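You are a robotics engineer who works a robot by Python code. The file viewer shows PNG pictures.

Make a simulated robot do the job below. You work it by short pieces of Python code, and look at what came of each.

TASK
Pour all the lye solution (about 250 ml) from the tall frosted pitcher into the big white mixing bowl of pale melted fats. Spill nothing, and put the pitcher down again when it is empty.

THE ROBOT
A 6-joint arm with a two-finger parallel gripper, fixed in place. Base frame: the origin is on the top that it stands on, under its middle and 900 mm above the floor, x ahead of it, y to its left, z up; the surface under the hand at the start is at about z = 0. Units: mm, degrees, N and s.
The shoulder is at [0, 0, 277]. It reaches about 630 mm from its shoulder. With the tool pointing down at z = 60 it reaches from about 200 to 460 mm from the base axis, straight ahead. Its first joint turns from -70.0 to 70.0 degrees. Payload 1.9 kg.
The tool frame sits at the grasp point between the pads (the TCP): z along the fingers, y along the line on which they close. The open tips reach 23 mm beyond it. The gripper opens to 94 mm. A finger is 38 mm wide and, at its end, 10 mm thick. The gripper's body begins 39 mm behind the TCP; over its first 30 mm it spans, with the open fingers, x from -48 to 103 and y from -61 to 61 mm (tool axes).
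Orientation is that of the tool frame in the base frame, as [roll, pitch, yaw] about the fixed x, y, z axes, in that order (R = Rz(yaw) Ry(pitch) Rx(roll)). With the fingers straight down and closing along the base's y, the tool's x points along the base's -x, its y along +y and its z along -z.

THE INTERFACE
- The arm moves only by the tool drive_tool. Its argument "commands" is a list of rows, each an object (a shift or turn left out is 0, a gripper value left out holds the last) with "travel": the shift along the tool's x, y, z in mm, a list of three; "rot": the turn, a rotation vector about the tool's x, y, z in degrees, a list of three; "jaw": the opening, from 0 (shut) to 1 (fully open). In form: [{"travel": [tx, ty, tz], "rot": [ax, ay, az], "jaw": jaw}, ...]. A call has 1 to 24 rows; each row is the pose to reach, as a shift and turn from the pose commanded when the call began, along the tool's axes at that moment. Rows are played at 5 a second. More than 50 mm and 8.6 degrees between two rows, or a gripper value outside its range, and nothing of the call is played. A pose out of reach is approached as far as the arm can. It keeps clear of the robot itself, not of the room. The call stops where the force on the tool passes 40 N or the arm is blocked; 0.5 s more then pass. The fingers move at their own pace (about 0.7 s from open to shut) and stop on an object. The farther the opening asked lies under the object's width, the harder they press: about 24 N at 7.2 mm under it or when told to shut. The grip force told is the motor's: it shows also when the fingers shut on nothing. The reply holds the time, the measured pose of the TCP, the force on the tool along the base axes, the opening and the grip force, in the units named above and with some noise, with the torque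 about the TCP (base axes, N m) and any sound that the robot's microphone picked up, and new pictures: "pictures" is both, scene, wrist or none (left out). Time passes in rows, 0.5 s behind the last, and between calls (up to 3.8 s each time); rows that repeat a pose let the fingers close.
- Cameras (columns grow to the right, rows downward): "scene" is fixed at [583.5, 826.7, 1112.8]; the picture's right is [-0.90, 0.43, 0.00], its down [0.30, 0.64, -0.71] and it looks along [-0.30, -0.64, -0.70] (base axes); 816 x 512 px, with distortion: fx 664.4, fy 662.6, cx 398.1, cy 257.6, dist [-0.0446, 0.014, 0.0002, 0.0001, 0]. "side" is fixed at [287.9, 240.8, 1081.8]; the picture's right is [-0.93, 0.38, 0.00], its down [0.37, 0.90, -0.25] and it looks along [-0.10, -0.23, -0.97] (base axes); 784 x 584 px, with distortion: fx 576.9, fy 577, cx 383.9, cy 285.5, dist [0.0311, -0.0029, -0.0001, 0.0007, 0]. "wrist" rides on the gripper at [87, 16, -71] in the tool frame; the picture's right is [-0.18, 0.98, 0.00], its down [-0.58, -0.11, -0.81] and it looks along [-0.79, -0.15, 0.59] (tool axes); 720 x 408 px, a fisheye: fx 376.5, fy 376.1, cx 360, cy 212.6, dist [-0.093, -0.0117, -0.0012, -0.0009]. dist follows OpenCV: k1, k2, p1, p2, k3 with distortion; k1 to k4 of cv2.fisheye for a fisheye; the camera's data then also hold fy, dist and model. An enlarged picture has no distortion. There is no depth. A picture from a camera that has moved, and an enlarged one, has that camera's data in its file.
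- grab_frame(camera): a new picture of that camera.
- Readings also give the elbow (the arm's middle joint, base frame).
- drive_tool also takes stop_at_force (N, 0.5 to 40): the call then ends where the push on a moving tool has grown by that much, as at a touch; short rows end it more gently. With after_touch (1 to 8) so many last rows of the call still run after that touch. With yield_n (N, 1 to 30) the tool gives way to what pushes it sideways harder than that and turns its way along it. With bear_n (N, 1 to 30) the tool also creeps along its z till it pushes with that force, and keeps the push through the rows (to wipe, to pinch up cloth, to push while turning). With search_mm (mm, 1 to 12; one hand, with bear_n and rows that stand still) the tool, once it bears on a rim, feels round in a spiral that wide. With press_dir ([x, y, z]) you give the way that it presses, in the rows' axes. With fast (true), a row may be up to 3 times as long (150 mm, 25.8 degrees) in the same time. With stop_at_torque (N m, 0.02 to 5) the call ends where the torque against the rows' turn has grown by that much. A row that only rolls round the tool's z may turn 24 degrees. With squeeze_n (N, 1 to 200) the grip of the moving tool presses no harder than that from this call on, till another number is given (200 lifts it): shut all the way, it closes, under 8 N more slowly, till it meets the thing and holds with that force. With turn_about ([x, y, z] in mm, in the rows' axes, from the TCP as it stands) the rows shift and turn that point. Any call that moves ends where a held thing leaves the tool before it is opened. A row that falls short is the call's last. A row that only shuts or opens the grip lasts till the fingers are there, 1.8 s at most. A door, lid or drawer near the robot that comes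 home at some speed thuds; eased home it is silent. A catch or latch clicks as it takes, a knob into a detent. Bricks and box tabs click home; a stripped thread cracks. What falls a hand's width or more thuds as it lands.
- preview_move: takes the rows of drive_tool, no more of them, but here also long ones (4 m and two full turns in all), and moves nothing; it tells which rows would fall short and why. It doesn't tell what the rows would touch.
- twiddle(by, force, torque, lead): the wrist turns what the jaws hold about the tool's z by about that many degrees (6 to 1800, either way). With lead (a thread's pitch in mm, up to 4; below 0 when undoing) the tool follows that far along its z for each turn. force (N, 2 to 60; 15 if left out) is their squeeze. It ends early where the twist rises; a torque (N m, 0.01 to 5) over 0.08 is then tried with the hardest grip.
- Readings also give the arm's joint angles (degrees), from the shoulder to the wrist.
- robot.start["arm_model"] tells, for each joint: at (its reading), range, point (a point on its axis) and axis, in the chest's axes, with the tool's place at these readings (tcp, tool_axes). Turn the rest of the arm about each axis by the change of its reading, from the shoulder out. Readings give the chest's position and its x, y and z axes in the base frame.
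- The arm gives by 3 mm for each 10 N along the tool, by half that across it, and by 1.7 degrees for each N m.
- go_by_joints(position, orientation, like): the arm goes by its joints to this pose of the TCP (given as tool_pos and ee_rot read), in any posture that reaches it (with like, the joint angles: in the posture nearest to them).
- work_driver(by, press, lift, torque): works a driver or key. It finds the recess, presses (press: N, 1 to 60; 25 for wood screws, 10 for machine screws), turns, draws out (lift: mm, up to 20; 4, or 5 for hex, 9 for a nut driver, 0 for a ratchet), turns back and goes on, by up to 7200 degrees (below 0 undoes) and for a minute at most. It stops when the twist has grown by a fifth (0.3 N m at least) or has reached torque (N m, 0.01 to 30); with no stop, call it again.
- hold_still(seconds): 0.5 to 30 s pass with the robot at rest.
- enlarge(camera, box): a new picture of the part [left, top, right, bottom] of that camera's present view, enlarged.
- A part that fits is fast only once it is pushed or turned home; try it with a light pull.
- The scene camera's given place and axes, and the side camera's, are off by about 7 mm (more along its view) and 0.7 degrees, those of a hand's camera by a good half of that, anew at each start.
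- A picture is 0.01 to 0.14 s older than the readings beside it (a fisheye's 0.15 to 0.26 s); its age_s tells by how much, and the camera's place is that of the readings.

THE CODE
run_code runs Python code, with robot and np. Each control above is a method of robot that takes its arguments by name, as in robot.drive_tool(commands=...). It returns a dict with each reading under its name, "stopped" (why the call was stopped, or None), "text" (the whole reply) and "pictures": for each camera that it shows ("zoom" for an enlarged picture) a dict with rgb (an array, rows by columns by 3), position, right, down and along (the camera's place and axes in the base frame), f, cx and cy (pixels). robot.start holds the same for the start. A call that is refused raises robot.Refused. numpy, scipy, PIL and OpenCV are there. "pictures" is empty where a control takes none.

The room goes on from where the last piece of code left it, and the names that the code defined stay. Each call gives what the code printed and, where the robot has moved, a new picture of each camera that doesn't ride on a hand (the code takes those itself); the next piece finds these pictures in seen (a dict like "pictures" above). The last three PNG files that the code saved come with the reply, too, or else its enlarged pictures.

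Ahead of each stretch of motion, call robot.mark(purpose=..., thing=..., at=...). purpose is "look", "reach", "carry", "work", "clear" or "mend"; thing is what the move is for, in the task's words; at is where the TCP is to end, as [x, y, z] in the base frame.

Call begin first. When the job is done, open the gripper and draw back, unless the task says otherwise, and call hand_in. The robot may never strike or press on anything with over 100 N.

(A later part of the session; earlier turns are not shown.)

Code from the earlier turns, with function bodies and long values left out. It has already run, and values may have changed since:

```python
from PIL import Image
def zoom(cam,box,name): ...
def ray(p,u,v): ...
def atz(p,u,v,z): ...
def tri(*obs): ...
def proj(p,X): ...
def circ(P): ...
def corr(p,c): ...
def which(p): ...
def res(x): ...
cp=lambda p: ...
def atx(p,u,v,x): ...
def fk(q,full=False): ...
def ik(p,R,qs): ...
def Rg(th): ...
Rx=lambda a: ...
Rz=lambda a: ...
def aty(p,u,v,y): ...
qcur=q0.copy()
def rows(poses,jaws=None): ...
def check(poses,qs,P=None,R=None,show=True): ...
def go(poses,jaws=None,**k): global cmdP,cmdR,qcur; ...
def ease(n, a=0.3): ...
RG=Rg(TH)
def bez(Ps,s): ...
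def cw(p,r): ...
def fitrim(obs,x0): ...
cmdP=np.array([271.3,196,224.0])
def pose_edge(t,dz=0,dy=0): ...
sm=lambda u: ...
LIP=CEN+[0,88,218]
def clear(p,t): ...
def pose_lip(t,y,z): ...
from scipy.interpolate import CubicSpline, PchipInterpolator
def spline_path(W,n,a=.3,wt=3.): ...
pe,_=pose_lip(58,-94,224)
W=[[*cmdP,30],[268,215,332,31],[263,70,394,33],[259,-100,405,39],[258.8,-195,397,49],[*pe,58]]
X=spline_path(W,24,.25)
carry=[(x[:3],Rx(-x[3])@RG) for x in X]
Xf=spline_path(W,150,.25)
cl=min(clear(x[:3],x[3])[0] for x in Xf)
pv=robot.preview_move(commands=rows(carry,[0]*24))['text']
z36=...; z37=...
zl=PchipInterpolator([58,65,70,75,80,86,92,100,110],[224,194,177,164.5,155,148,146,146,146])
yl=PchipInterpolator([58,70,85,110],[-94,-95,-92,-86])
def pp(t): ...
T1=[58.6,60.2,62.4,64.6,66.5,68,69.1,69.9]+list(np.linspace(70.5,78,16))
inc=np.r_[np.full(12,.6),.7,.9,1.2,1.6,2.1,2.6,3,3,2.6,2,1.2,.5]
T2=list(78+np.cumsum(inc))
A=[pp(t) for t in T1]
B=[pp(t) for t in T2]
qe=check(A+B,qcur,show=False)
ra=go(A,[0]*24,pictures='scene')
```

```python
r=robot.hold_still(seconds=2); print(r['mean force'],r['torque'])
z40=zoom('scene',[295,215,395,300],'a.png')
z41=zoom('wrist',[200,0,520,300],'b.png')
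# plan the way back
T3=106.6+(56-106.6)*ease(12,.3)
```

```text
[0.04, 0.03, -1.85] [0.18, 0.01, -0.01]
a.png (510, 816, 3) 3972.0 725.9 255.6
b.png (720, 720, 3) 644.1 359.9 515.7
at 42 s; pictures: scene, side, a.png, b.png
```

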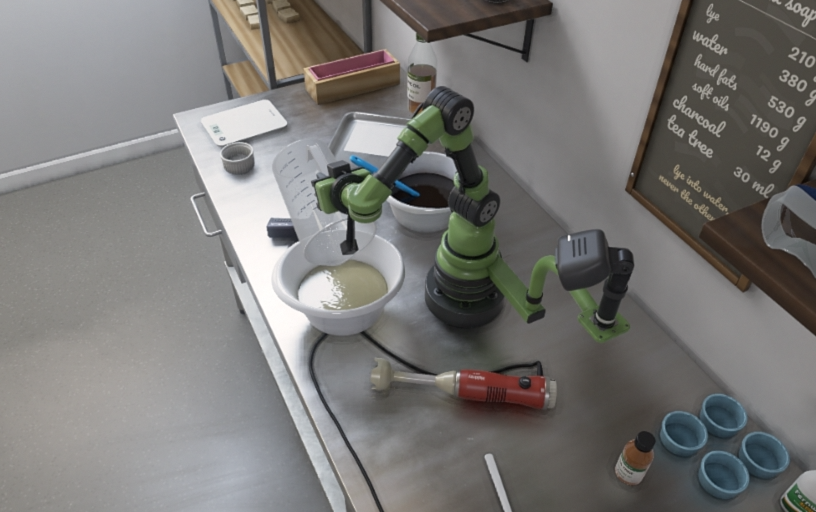

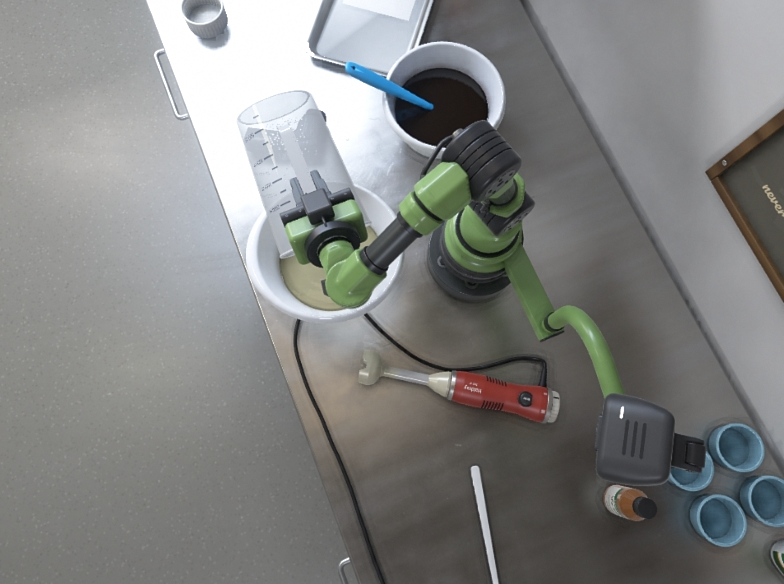

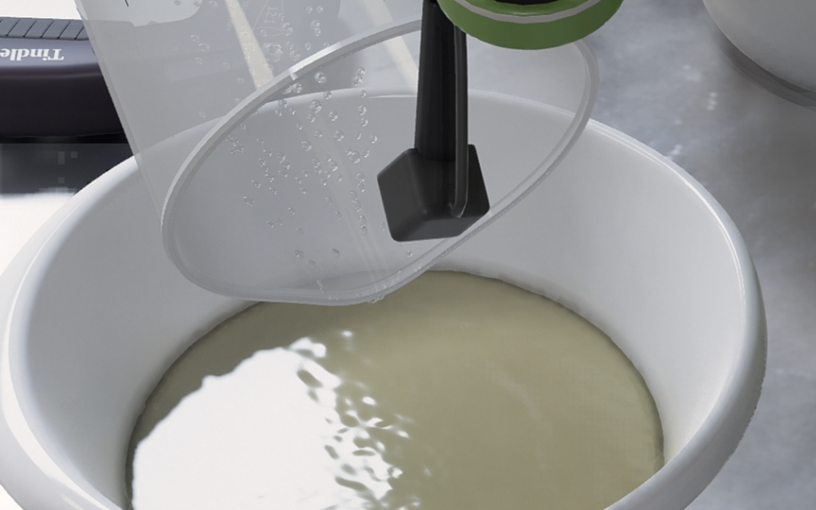

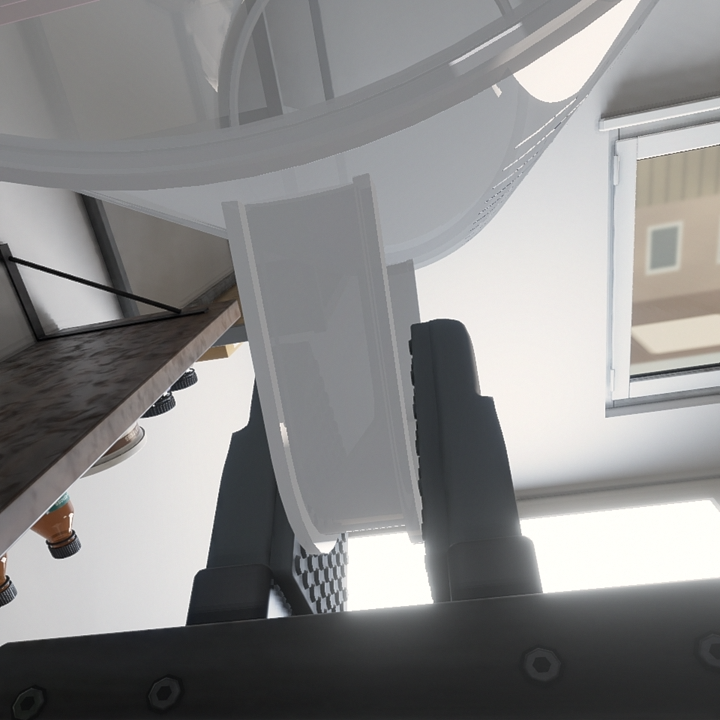

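```python
W1=[[*cmdP,106.6],[258.8,-135,367,88],[258.8,-178,384,68],[258.8,-192,398,52]]
X1=spline_path(W1,13,.3)
PL=np.array([271.6,194,163.])
W2=[[258.8,-192,398,52],[259,-90,398,36],[263,40,372,17],[268,150,322,5],[271.2,190,240,.5],[*(PL+[0,0,8]),0]]
X2=spline_path(W2,24,.25); X2[:,3]=np.maximum(X2[:,3],0)
b1=[(x[:3],Rx(-x[3])@RG) for x in X1]; b2=[(x[:3],Rx(-x[3])@RG) for x in X2]
check(b1+b2,qcur)
c1=min(clear(x[:3],x[3])[0] for x in spline_path(W1,80)); c2=min(clear(x[:3],x[3])[0] for x in spline_path(W2,150)); print(c1,c2)
print([(round(x[3]),round((x[:3]+Rx(-x[3])@LIP)[1])) for x in X1])
```

```text
[259. -83. 358.] d 1 a 0.5 [-15.  14. 110. -96. 107.  93.] dq 0 e 0.0
[259. -88. 359.] d 6 a 1.9 [-13.  13. 110. -94. 105.  93.] dq 2 e 0.0
[ 259. -100.  360.] d 11 a 3.8 [-10.  12. 109. -90. 100.  90.] dq 4 e 0.0
[ 259. -114.  363.] d 15 a 5.1 [ -5.  10. 107. -85.  95.  86.] dq 5 e 0.0
[ 259. -129.  366.] d 15 a 5.4 [  0.   9. 104. -79.  90.  81.] dq 6 e 0.0
[ 259. -144.  370.] d 15 a 5.4 [  6.   8. 100. -72.  87.  74.] dq 7 e 0.0
[ 259. -158.  374.] d 15 a 5.6 [ 12.   8.  95. -65.  86.  65.] dq 9 e 0.0
[ 259. -170.  379.] d 13 a 6.0 [ 17.  10.  89. -58.  87.  55.] dq 10 e 0.0
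[ 259. -180.  385.] d 11 a 6.4 [ 22.  12.  82. -52.  92.  45.] dq 10 e 0.0
[ 259. -186.  391.] d 9 a 6.5 [ 26.  14.  75. -48.  98.  35.] dq 10 e 0.0
[ 259. -190.  395.] d 6 a 5.0 [ 30.  17.  69. -46. 105.  27.] dq 7 e 0.0
[ 259. -192.  397.] d 3 a 2.5 [ 31.  18.  66. -46. 109.  23.] dq 4 e 0.0
[ 259. -192.  398.] d 1 a 0.6 [ 31.  18.  65. -46. 110.  23.] dq 1 e 0.0
[ 259. -190.  398.] d 2 a 0.3 [ 31.  18.  65. -46. 110.  23.] dq 0 e 0.0
[ 259. -185.  398.] d 5 a 0.8 [ 31.  18.  65. -45. 111.  23.] dq 1 e 0.0
[ 259. -175.  399.] d 11 a 1.7 [ 30.  17.  66. -45. 112.  23.] dq 1 e 0.0
[ 259. -157.  399.] d 18 a 2.7 [ 28.  16.  67. -44. 115.  24.] dq 2 e 0.0
[ 259. -134.  400.] d 23 a 3.7 [ 26.  15.  69. -42. 117.  25.] dq 2 e 0.0
[ 259. -107.  399.] d 27 a 4.2 [ 23.  13.  71. -39. 118.  27.] dq 3 e 0.0
[259. -80. 397.] d 27 a 4.3 [ 20.  12.  74. -35. 118.  30.] dq 4 e 0.0
[260. -53. 393.] d 27 a 4.2 [ 17.  10.  77. -30. 117.  34.] dq 5 e 0.0
[261. -26. 388.] d 27 a 4.1 [ 14.   9.  81. -24. 114.  39.] dq 6 e 0.0
[261.   1. 382.] d 28 a 3.9 [ 11.   9.  85. -18. 110.  43.] dq 6 e 0.0
[263.  28. 375.] d 28 a 3.7 [  7.   8.  88. -12. 105.  48.] dq 6 e 0.0
[264.  55. 368.] d 28 a 3.4 [  3.   8.  91.  -6. 100.  52.] dq 6 e 0.0
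[265.  83. 360.] d 29 a 3.1 [-1.  8. 94.  1. 94. 57.] dq 6 e 0.0
[266. 110. 349.] d 29 a 2.9 [-5.  9. 97.  7. 87. 60.] dq 7 e 0.0
[267. 135. 335.] d 29 a 2.6 [ -9.  11. 100.  13.  80.  63.] dq 7 e 0.0
[268. 156. 315.] d 29 a 2.3 [-12.  13. 104.  21.  72.  63.] dq 8 e 0.0
[270. 173. 291.] d 30 a 1.8 [-15.  17. 107.  28.  64.  60.] dq 8 e 0.0
[271. 184. 263.] d 30 a 1.3 [-16.  21. 111.  37.  58.  55.] dq 8 e 0.0
[271. 191. 235.] d 29 a 0.8 [-17.  25. 113.  45.  53.  49.] dq 8 e 0.0
[272. 193. 209.] d 26 a 0.3 [-18.  30. 115.  52.  49.  42.] dq 7 e 0.0
[272. 194. 190.] d 19 a 0.1 [-18.  33. 116.  58.  47.  36.] dq 6 e 0.0
[272. 194. 178.] d 12 a 0.0 [-18.  35. 117.  61.  46.  32.] dq 4 e 0.0
[272. 194. 173.] d 5 a 0.0 [-18.  36. 117.  62.  46.  31.] dq 2 e 0.0
[272. 194. 171.] d 2 a 0.0 [-18.  37. 117.  63.  46.  30.] dq 1 e 0.0
23.930205083547676 23.995574658522543
[(106, -87), (104, -85), (100, -82), (95, -78), (90, -74), (85, -70), (79, -65), (73, -57), (67, -48), (60, -36), (55, -27), (53, -23), (52, -22)]
at 42 s; pictures: none, as the robot has not moved
```

```python
robot.mark(purpose='carry',thing='empty tall frosted pitcher back to its place',at=[float(v) for v in PL])
r=go(b1,[0]*len(b1))
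if r['stopped'] is None: r=go(b2,[0]*len(b2))
if r['stopped'] is None:
    p0=cmdP.copy(); ps=[(p0+np.array([0,0,-d]),RG) for d in (3,6,8,10,12)]
    r=go(ps,[0]*5,stop_at_force=2.5)
r7=r
z42=zoom('wrist',[200,0,520,300],'a.png')
z43=zoom('scene',[340,300,490,500],'b.png')
z44=zoom('side',[330,380,500,550],'c.png')
```

```text
t: 45.4
tool_pos: [258.0, -191.9, 397.1]
ee_rot: [-179.7, 12.2, 90.2]
ft_force: [-0.3, 0.6, -2.0]
torque: [-0.04, 0.01, 0.0]
opening: 17.6
gripper_force: 24.1
joint angles: [31.5, 18.3, 0.0, 65.4, -45.8, 109.7, 22.5]
elbow: [90.4, -54.7, 514.9]
joints allow a turn about the tool's z of: [150.0, -190.0]
chest position: [0.6, 0.9, 277.3]
chest axes: [[1.0, 0.0, 0.0], [0.0, 1.0, 0.0], [0.0, 0.0, 1.0]]
t: 50.9
tool_pos: [269.7, 193.4, 171.7]
ee_rot: [-179.9, -40.1, 90.1]
ft_force: [-0.8, 0.3, -2.0]
torque: [-0.17, 0.01, 0.04]
opening: 17.6
gripper_force: 24.6
joint angles: [-17.6, 36.4, 0.0, 117.4, 63.0, 45.9, 29.8]
elbow: [166.2, 50.6, 466.4]
joints allow a turn about the tool's z of: [140.0, -200.0]
chest position: [0.6, 0.9, 277.3]
chest axes: [[1.0, 0.0, 0.0], [0.0, 1.0, 0.0], [0.0, 0.0, 1.0]]
t: 52.9
tool_pos: [270.9, 194.6, 161.5]
ee_rot: [-179.8, -40.1, 90.0]
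ft_force: [-0.1, 0.1, -1.0]
torque: [-0.17, -0.01, 0.0]
opening: 17.6
gripper_force: 24.3
joint angles: [-17.7, 38.3, 0.0, 117.5, 65.6, 45.4, 26.8]
elbow: [170.9, 53.7, 464.1]
joints allow a turn about the tool's z of: [140.0, -200.0]
chest position: [0.6, 0.9, 277.3]
chest axes: [[1.0, 0.0, 0.0], [0.0, 1.0, 0.0], [0.0, 0.0, 1.0]]
stopped in row 5: the force on the tool changed by as much as was asked; the commanded pose now lies on the row's line, as far along as the tool got
a.png (720, 720, 3) 644.1 359.9 515.7
b.png (510, 816, 3) 1676.9 364.9 -107.4
c.png (585, 784, 3) 2002.3 284.3 -327.4
at 54 s; pictures: scene, side, a.png, b.png, c.png
```

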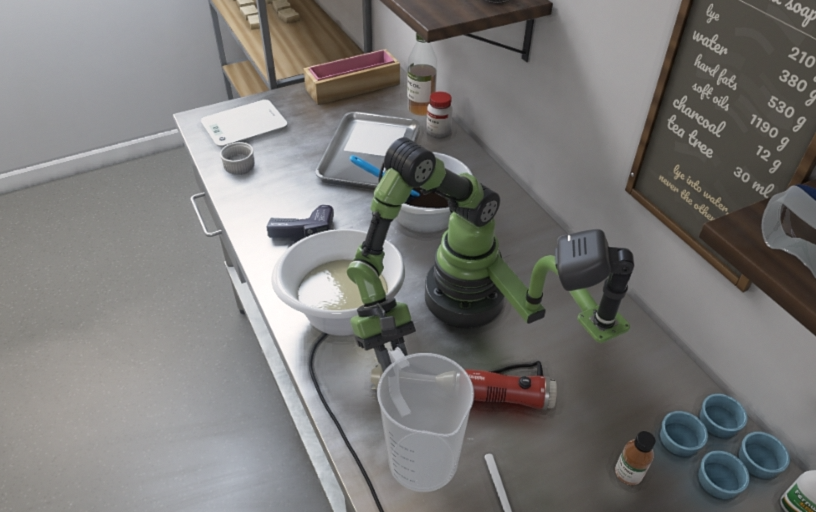

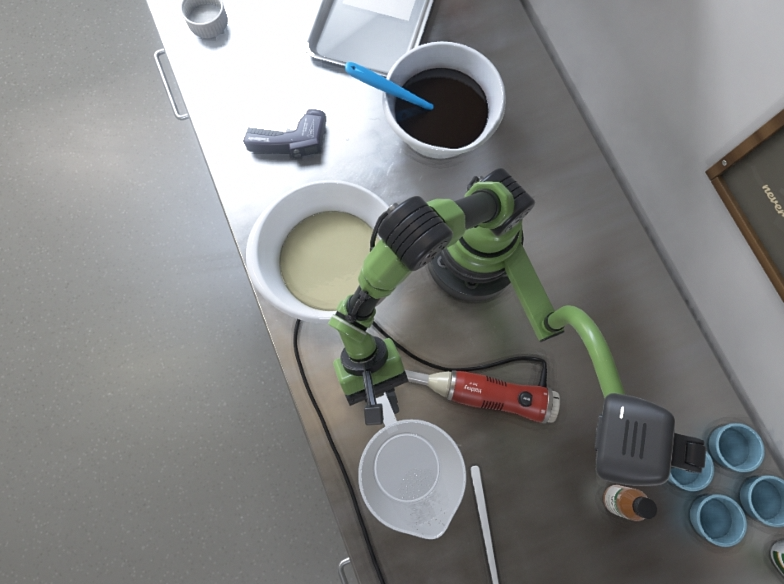

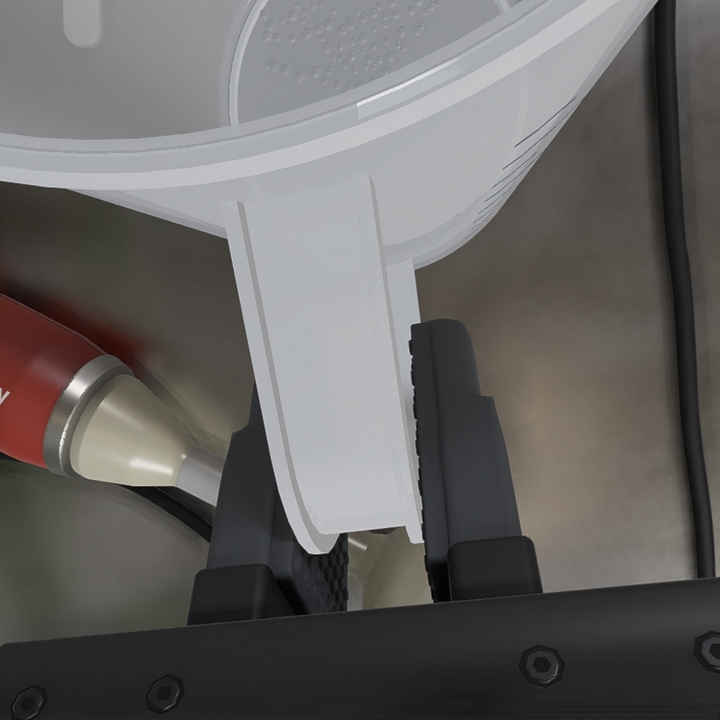

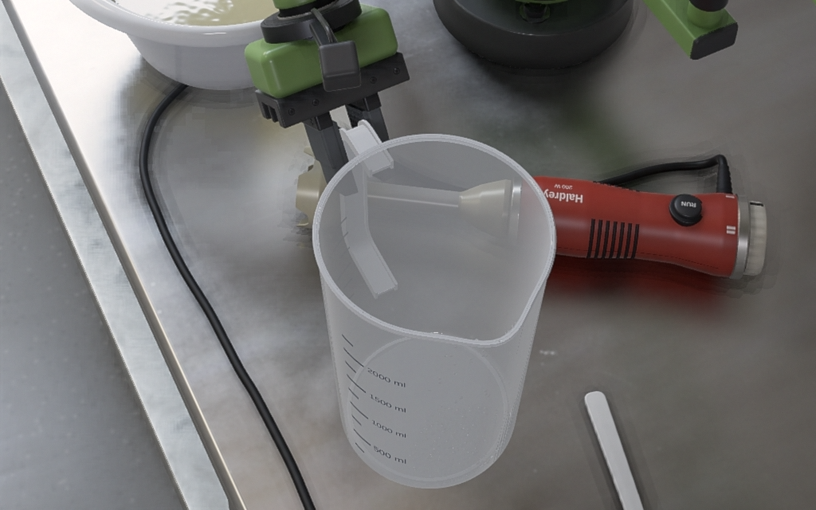

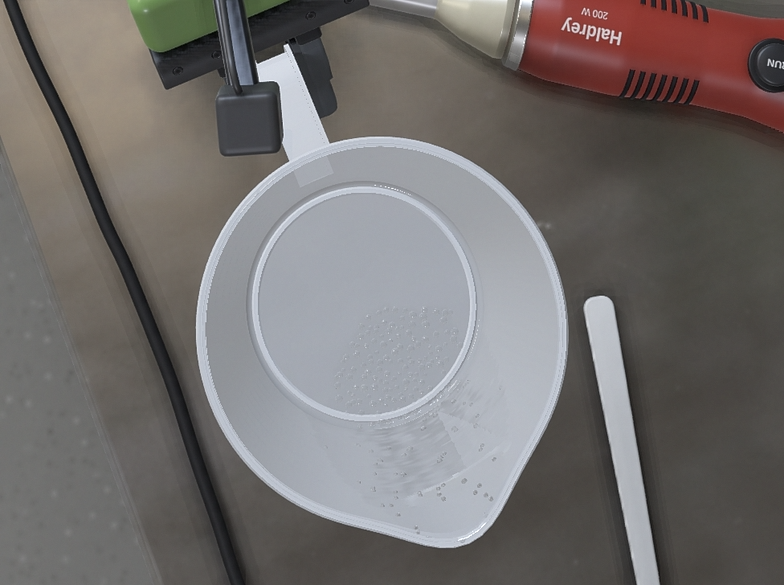

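```python
cmdP=np.array([271.6,194,162.])
end=cmdP-75*RG[:,2]+[0,0,45]
robot.mark(purpose='clear',thing='tall frosted pitcher',at=[float(v) for v in end])
p0=cmdP.copy(); S=ease(8,.35)
ps=[(p0,RG)]+[(bez([p0,p0-60*RG[:,2],end],s),RG) for s in S]
jw=[.5]+[.5+.5*s for s in S]
r=go(ps,jw,pictures='wrist')
z45=zoom('scene',[230,180,570,510],'a.png')
z46=zoom('side',[200,90,560,560],'b.png')
Image.fromarray(r['pictures']['wrist']['rgb']).save('c.png')
```

```text
t: 56.4
tool_pos: [271.0, 145.9, 265.3]
ee_rot: [-179.9, -40.0, 89.9]
ft_force: [-0.1, 0.2, -1.1]
torque: [0.01, -0.01, -0.02]
opening: 92.8
gripper_force: 0.0
joint angles: [-7.9, 19.3, 0.0, 113.6, 34.6, 63.4, 46.5]
elbow: [105.9, 14.7, 510.6]
joints allow a turn about the tool's z of: [120.0, -210.0]
chest position: [0.6, 0.9, 277.3]
chest axes: [[1.0, 0.0, 0.0], [0.0, 1.0, 0.0], [0.0, 0.0, 1.0]]
a.png (510, 816, 3) 1016.3 405.0 119.4
b.png (585, 784, 3) 721.8 396.9 243.5
at 56 s; pictures: scene, side, a.png, b.png, c.png
```

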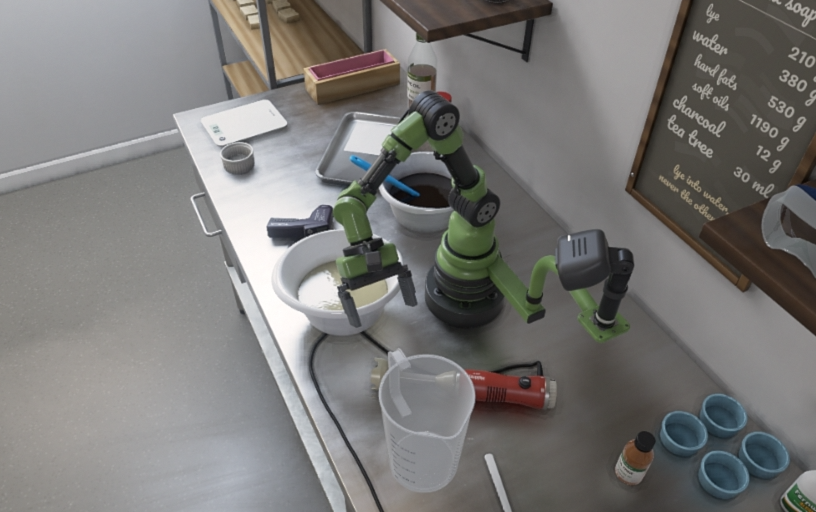

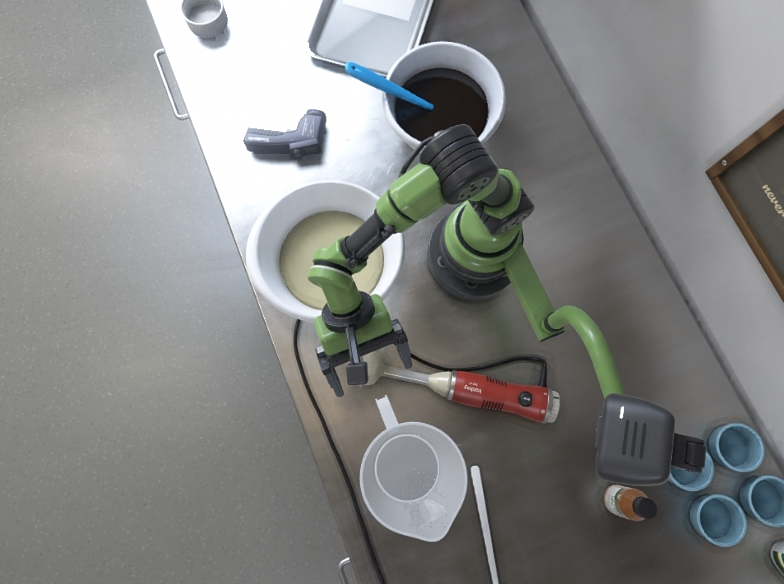

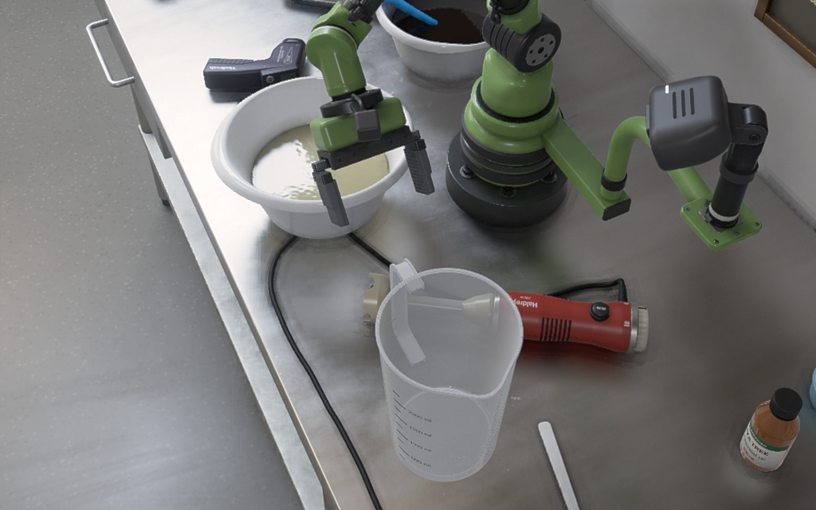

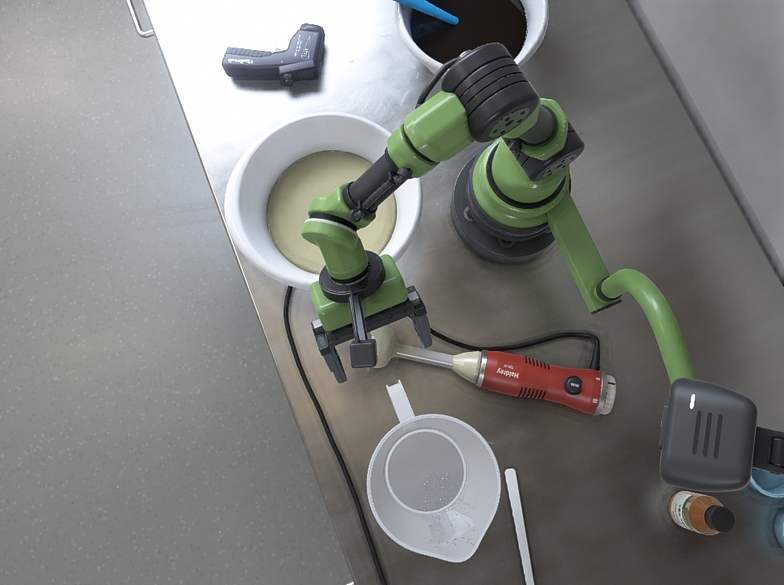

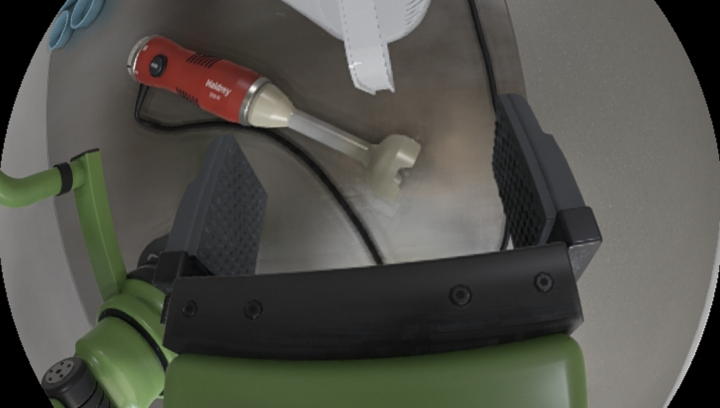

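```python
z47=zoom('scene',[240,180,440,370],'a.png')
z48=zoom('side',[210,100,430,350],'b.png')
z49=zoom('side',[330,380,500,550],'c.png')
```

```text
a.png (510, 816, 3) 1771.7 563.6 208.1
b.png (585, 784, 3) 1353.5 541.4 433.5
c.png (585, 784, 3) 2002.3 284.3 -327.4
at 56 s; pictures: a.png, b.png, c.png
```

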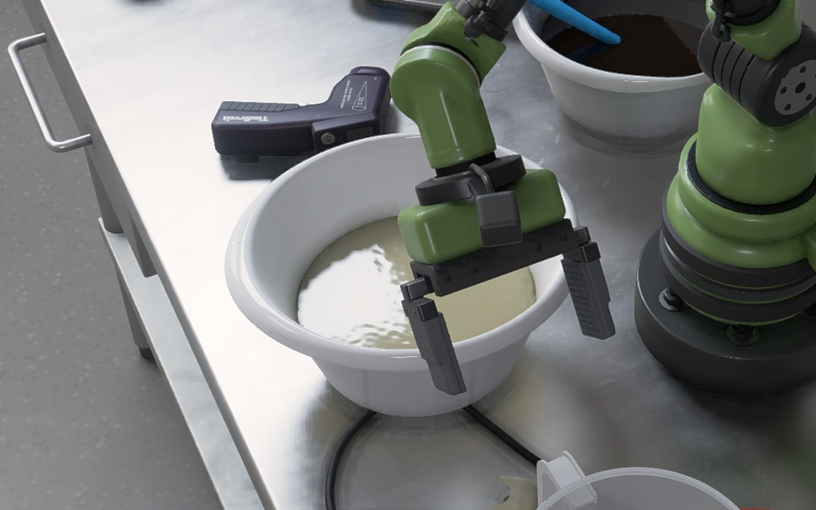

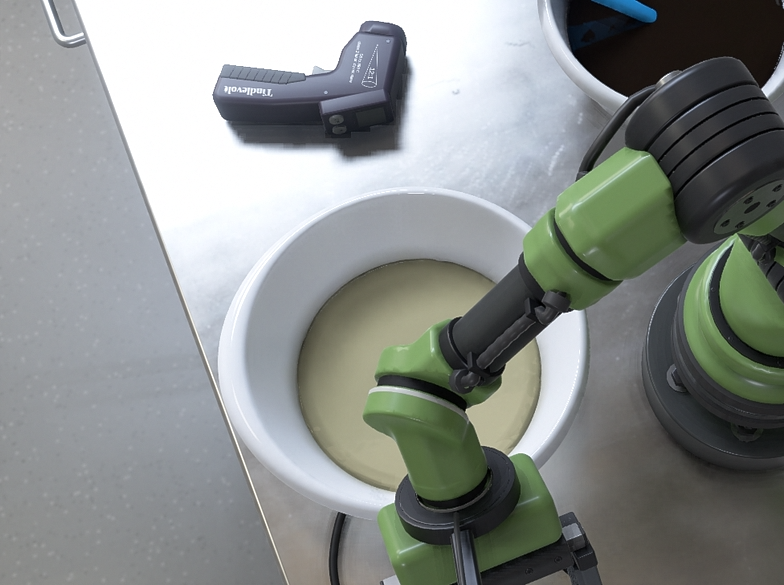

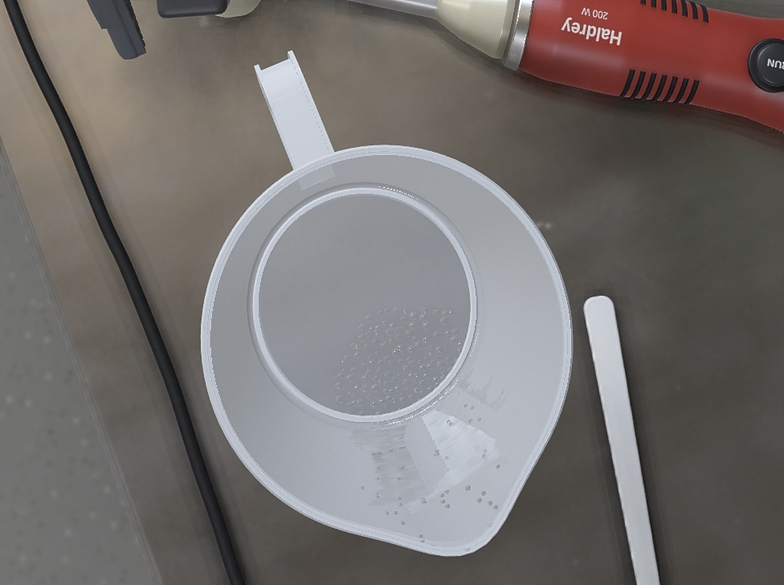

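Request:
hand_in()

```text
Handed in.
```

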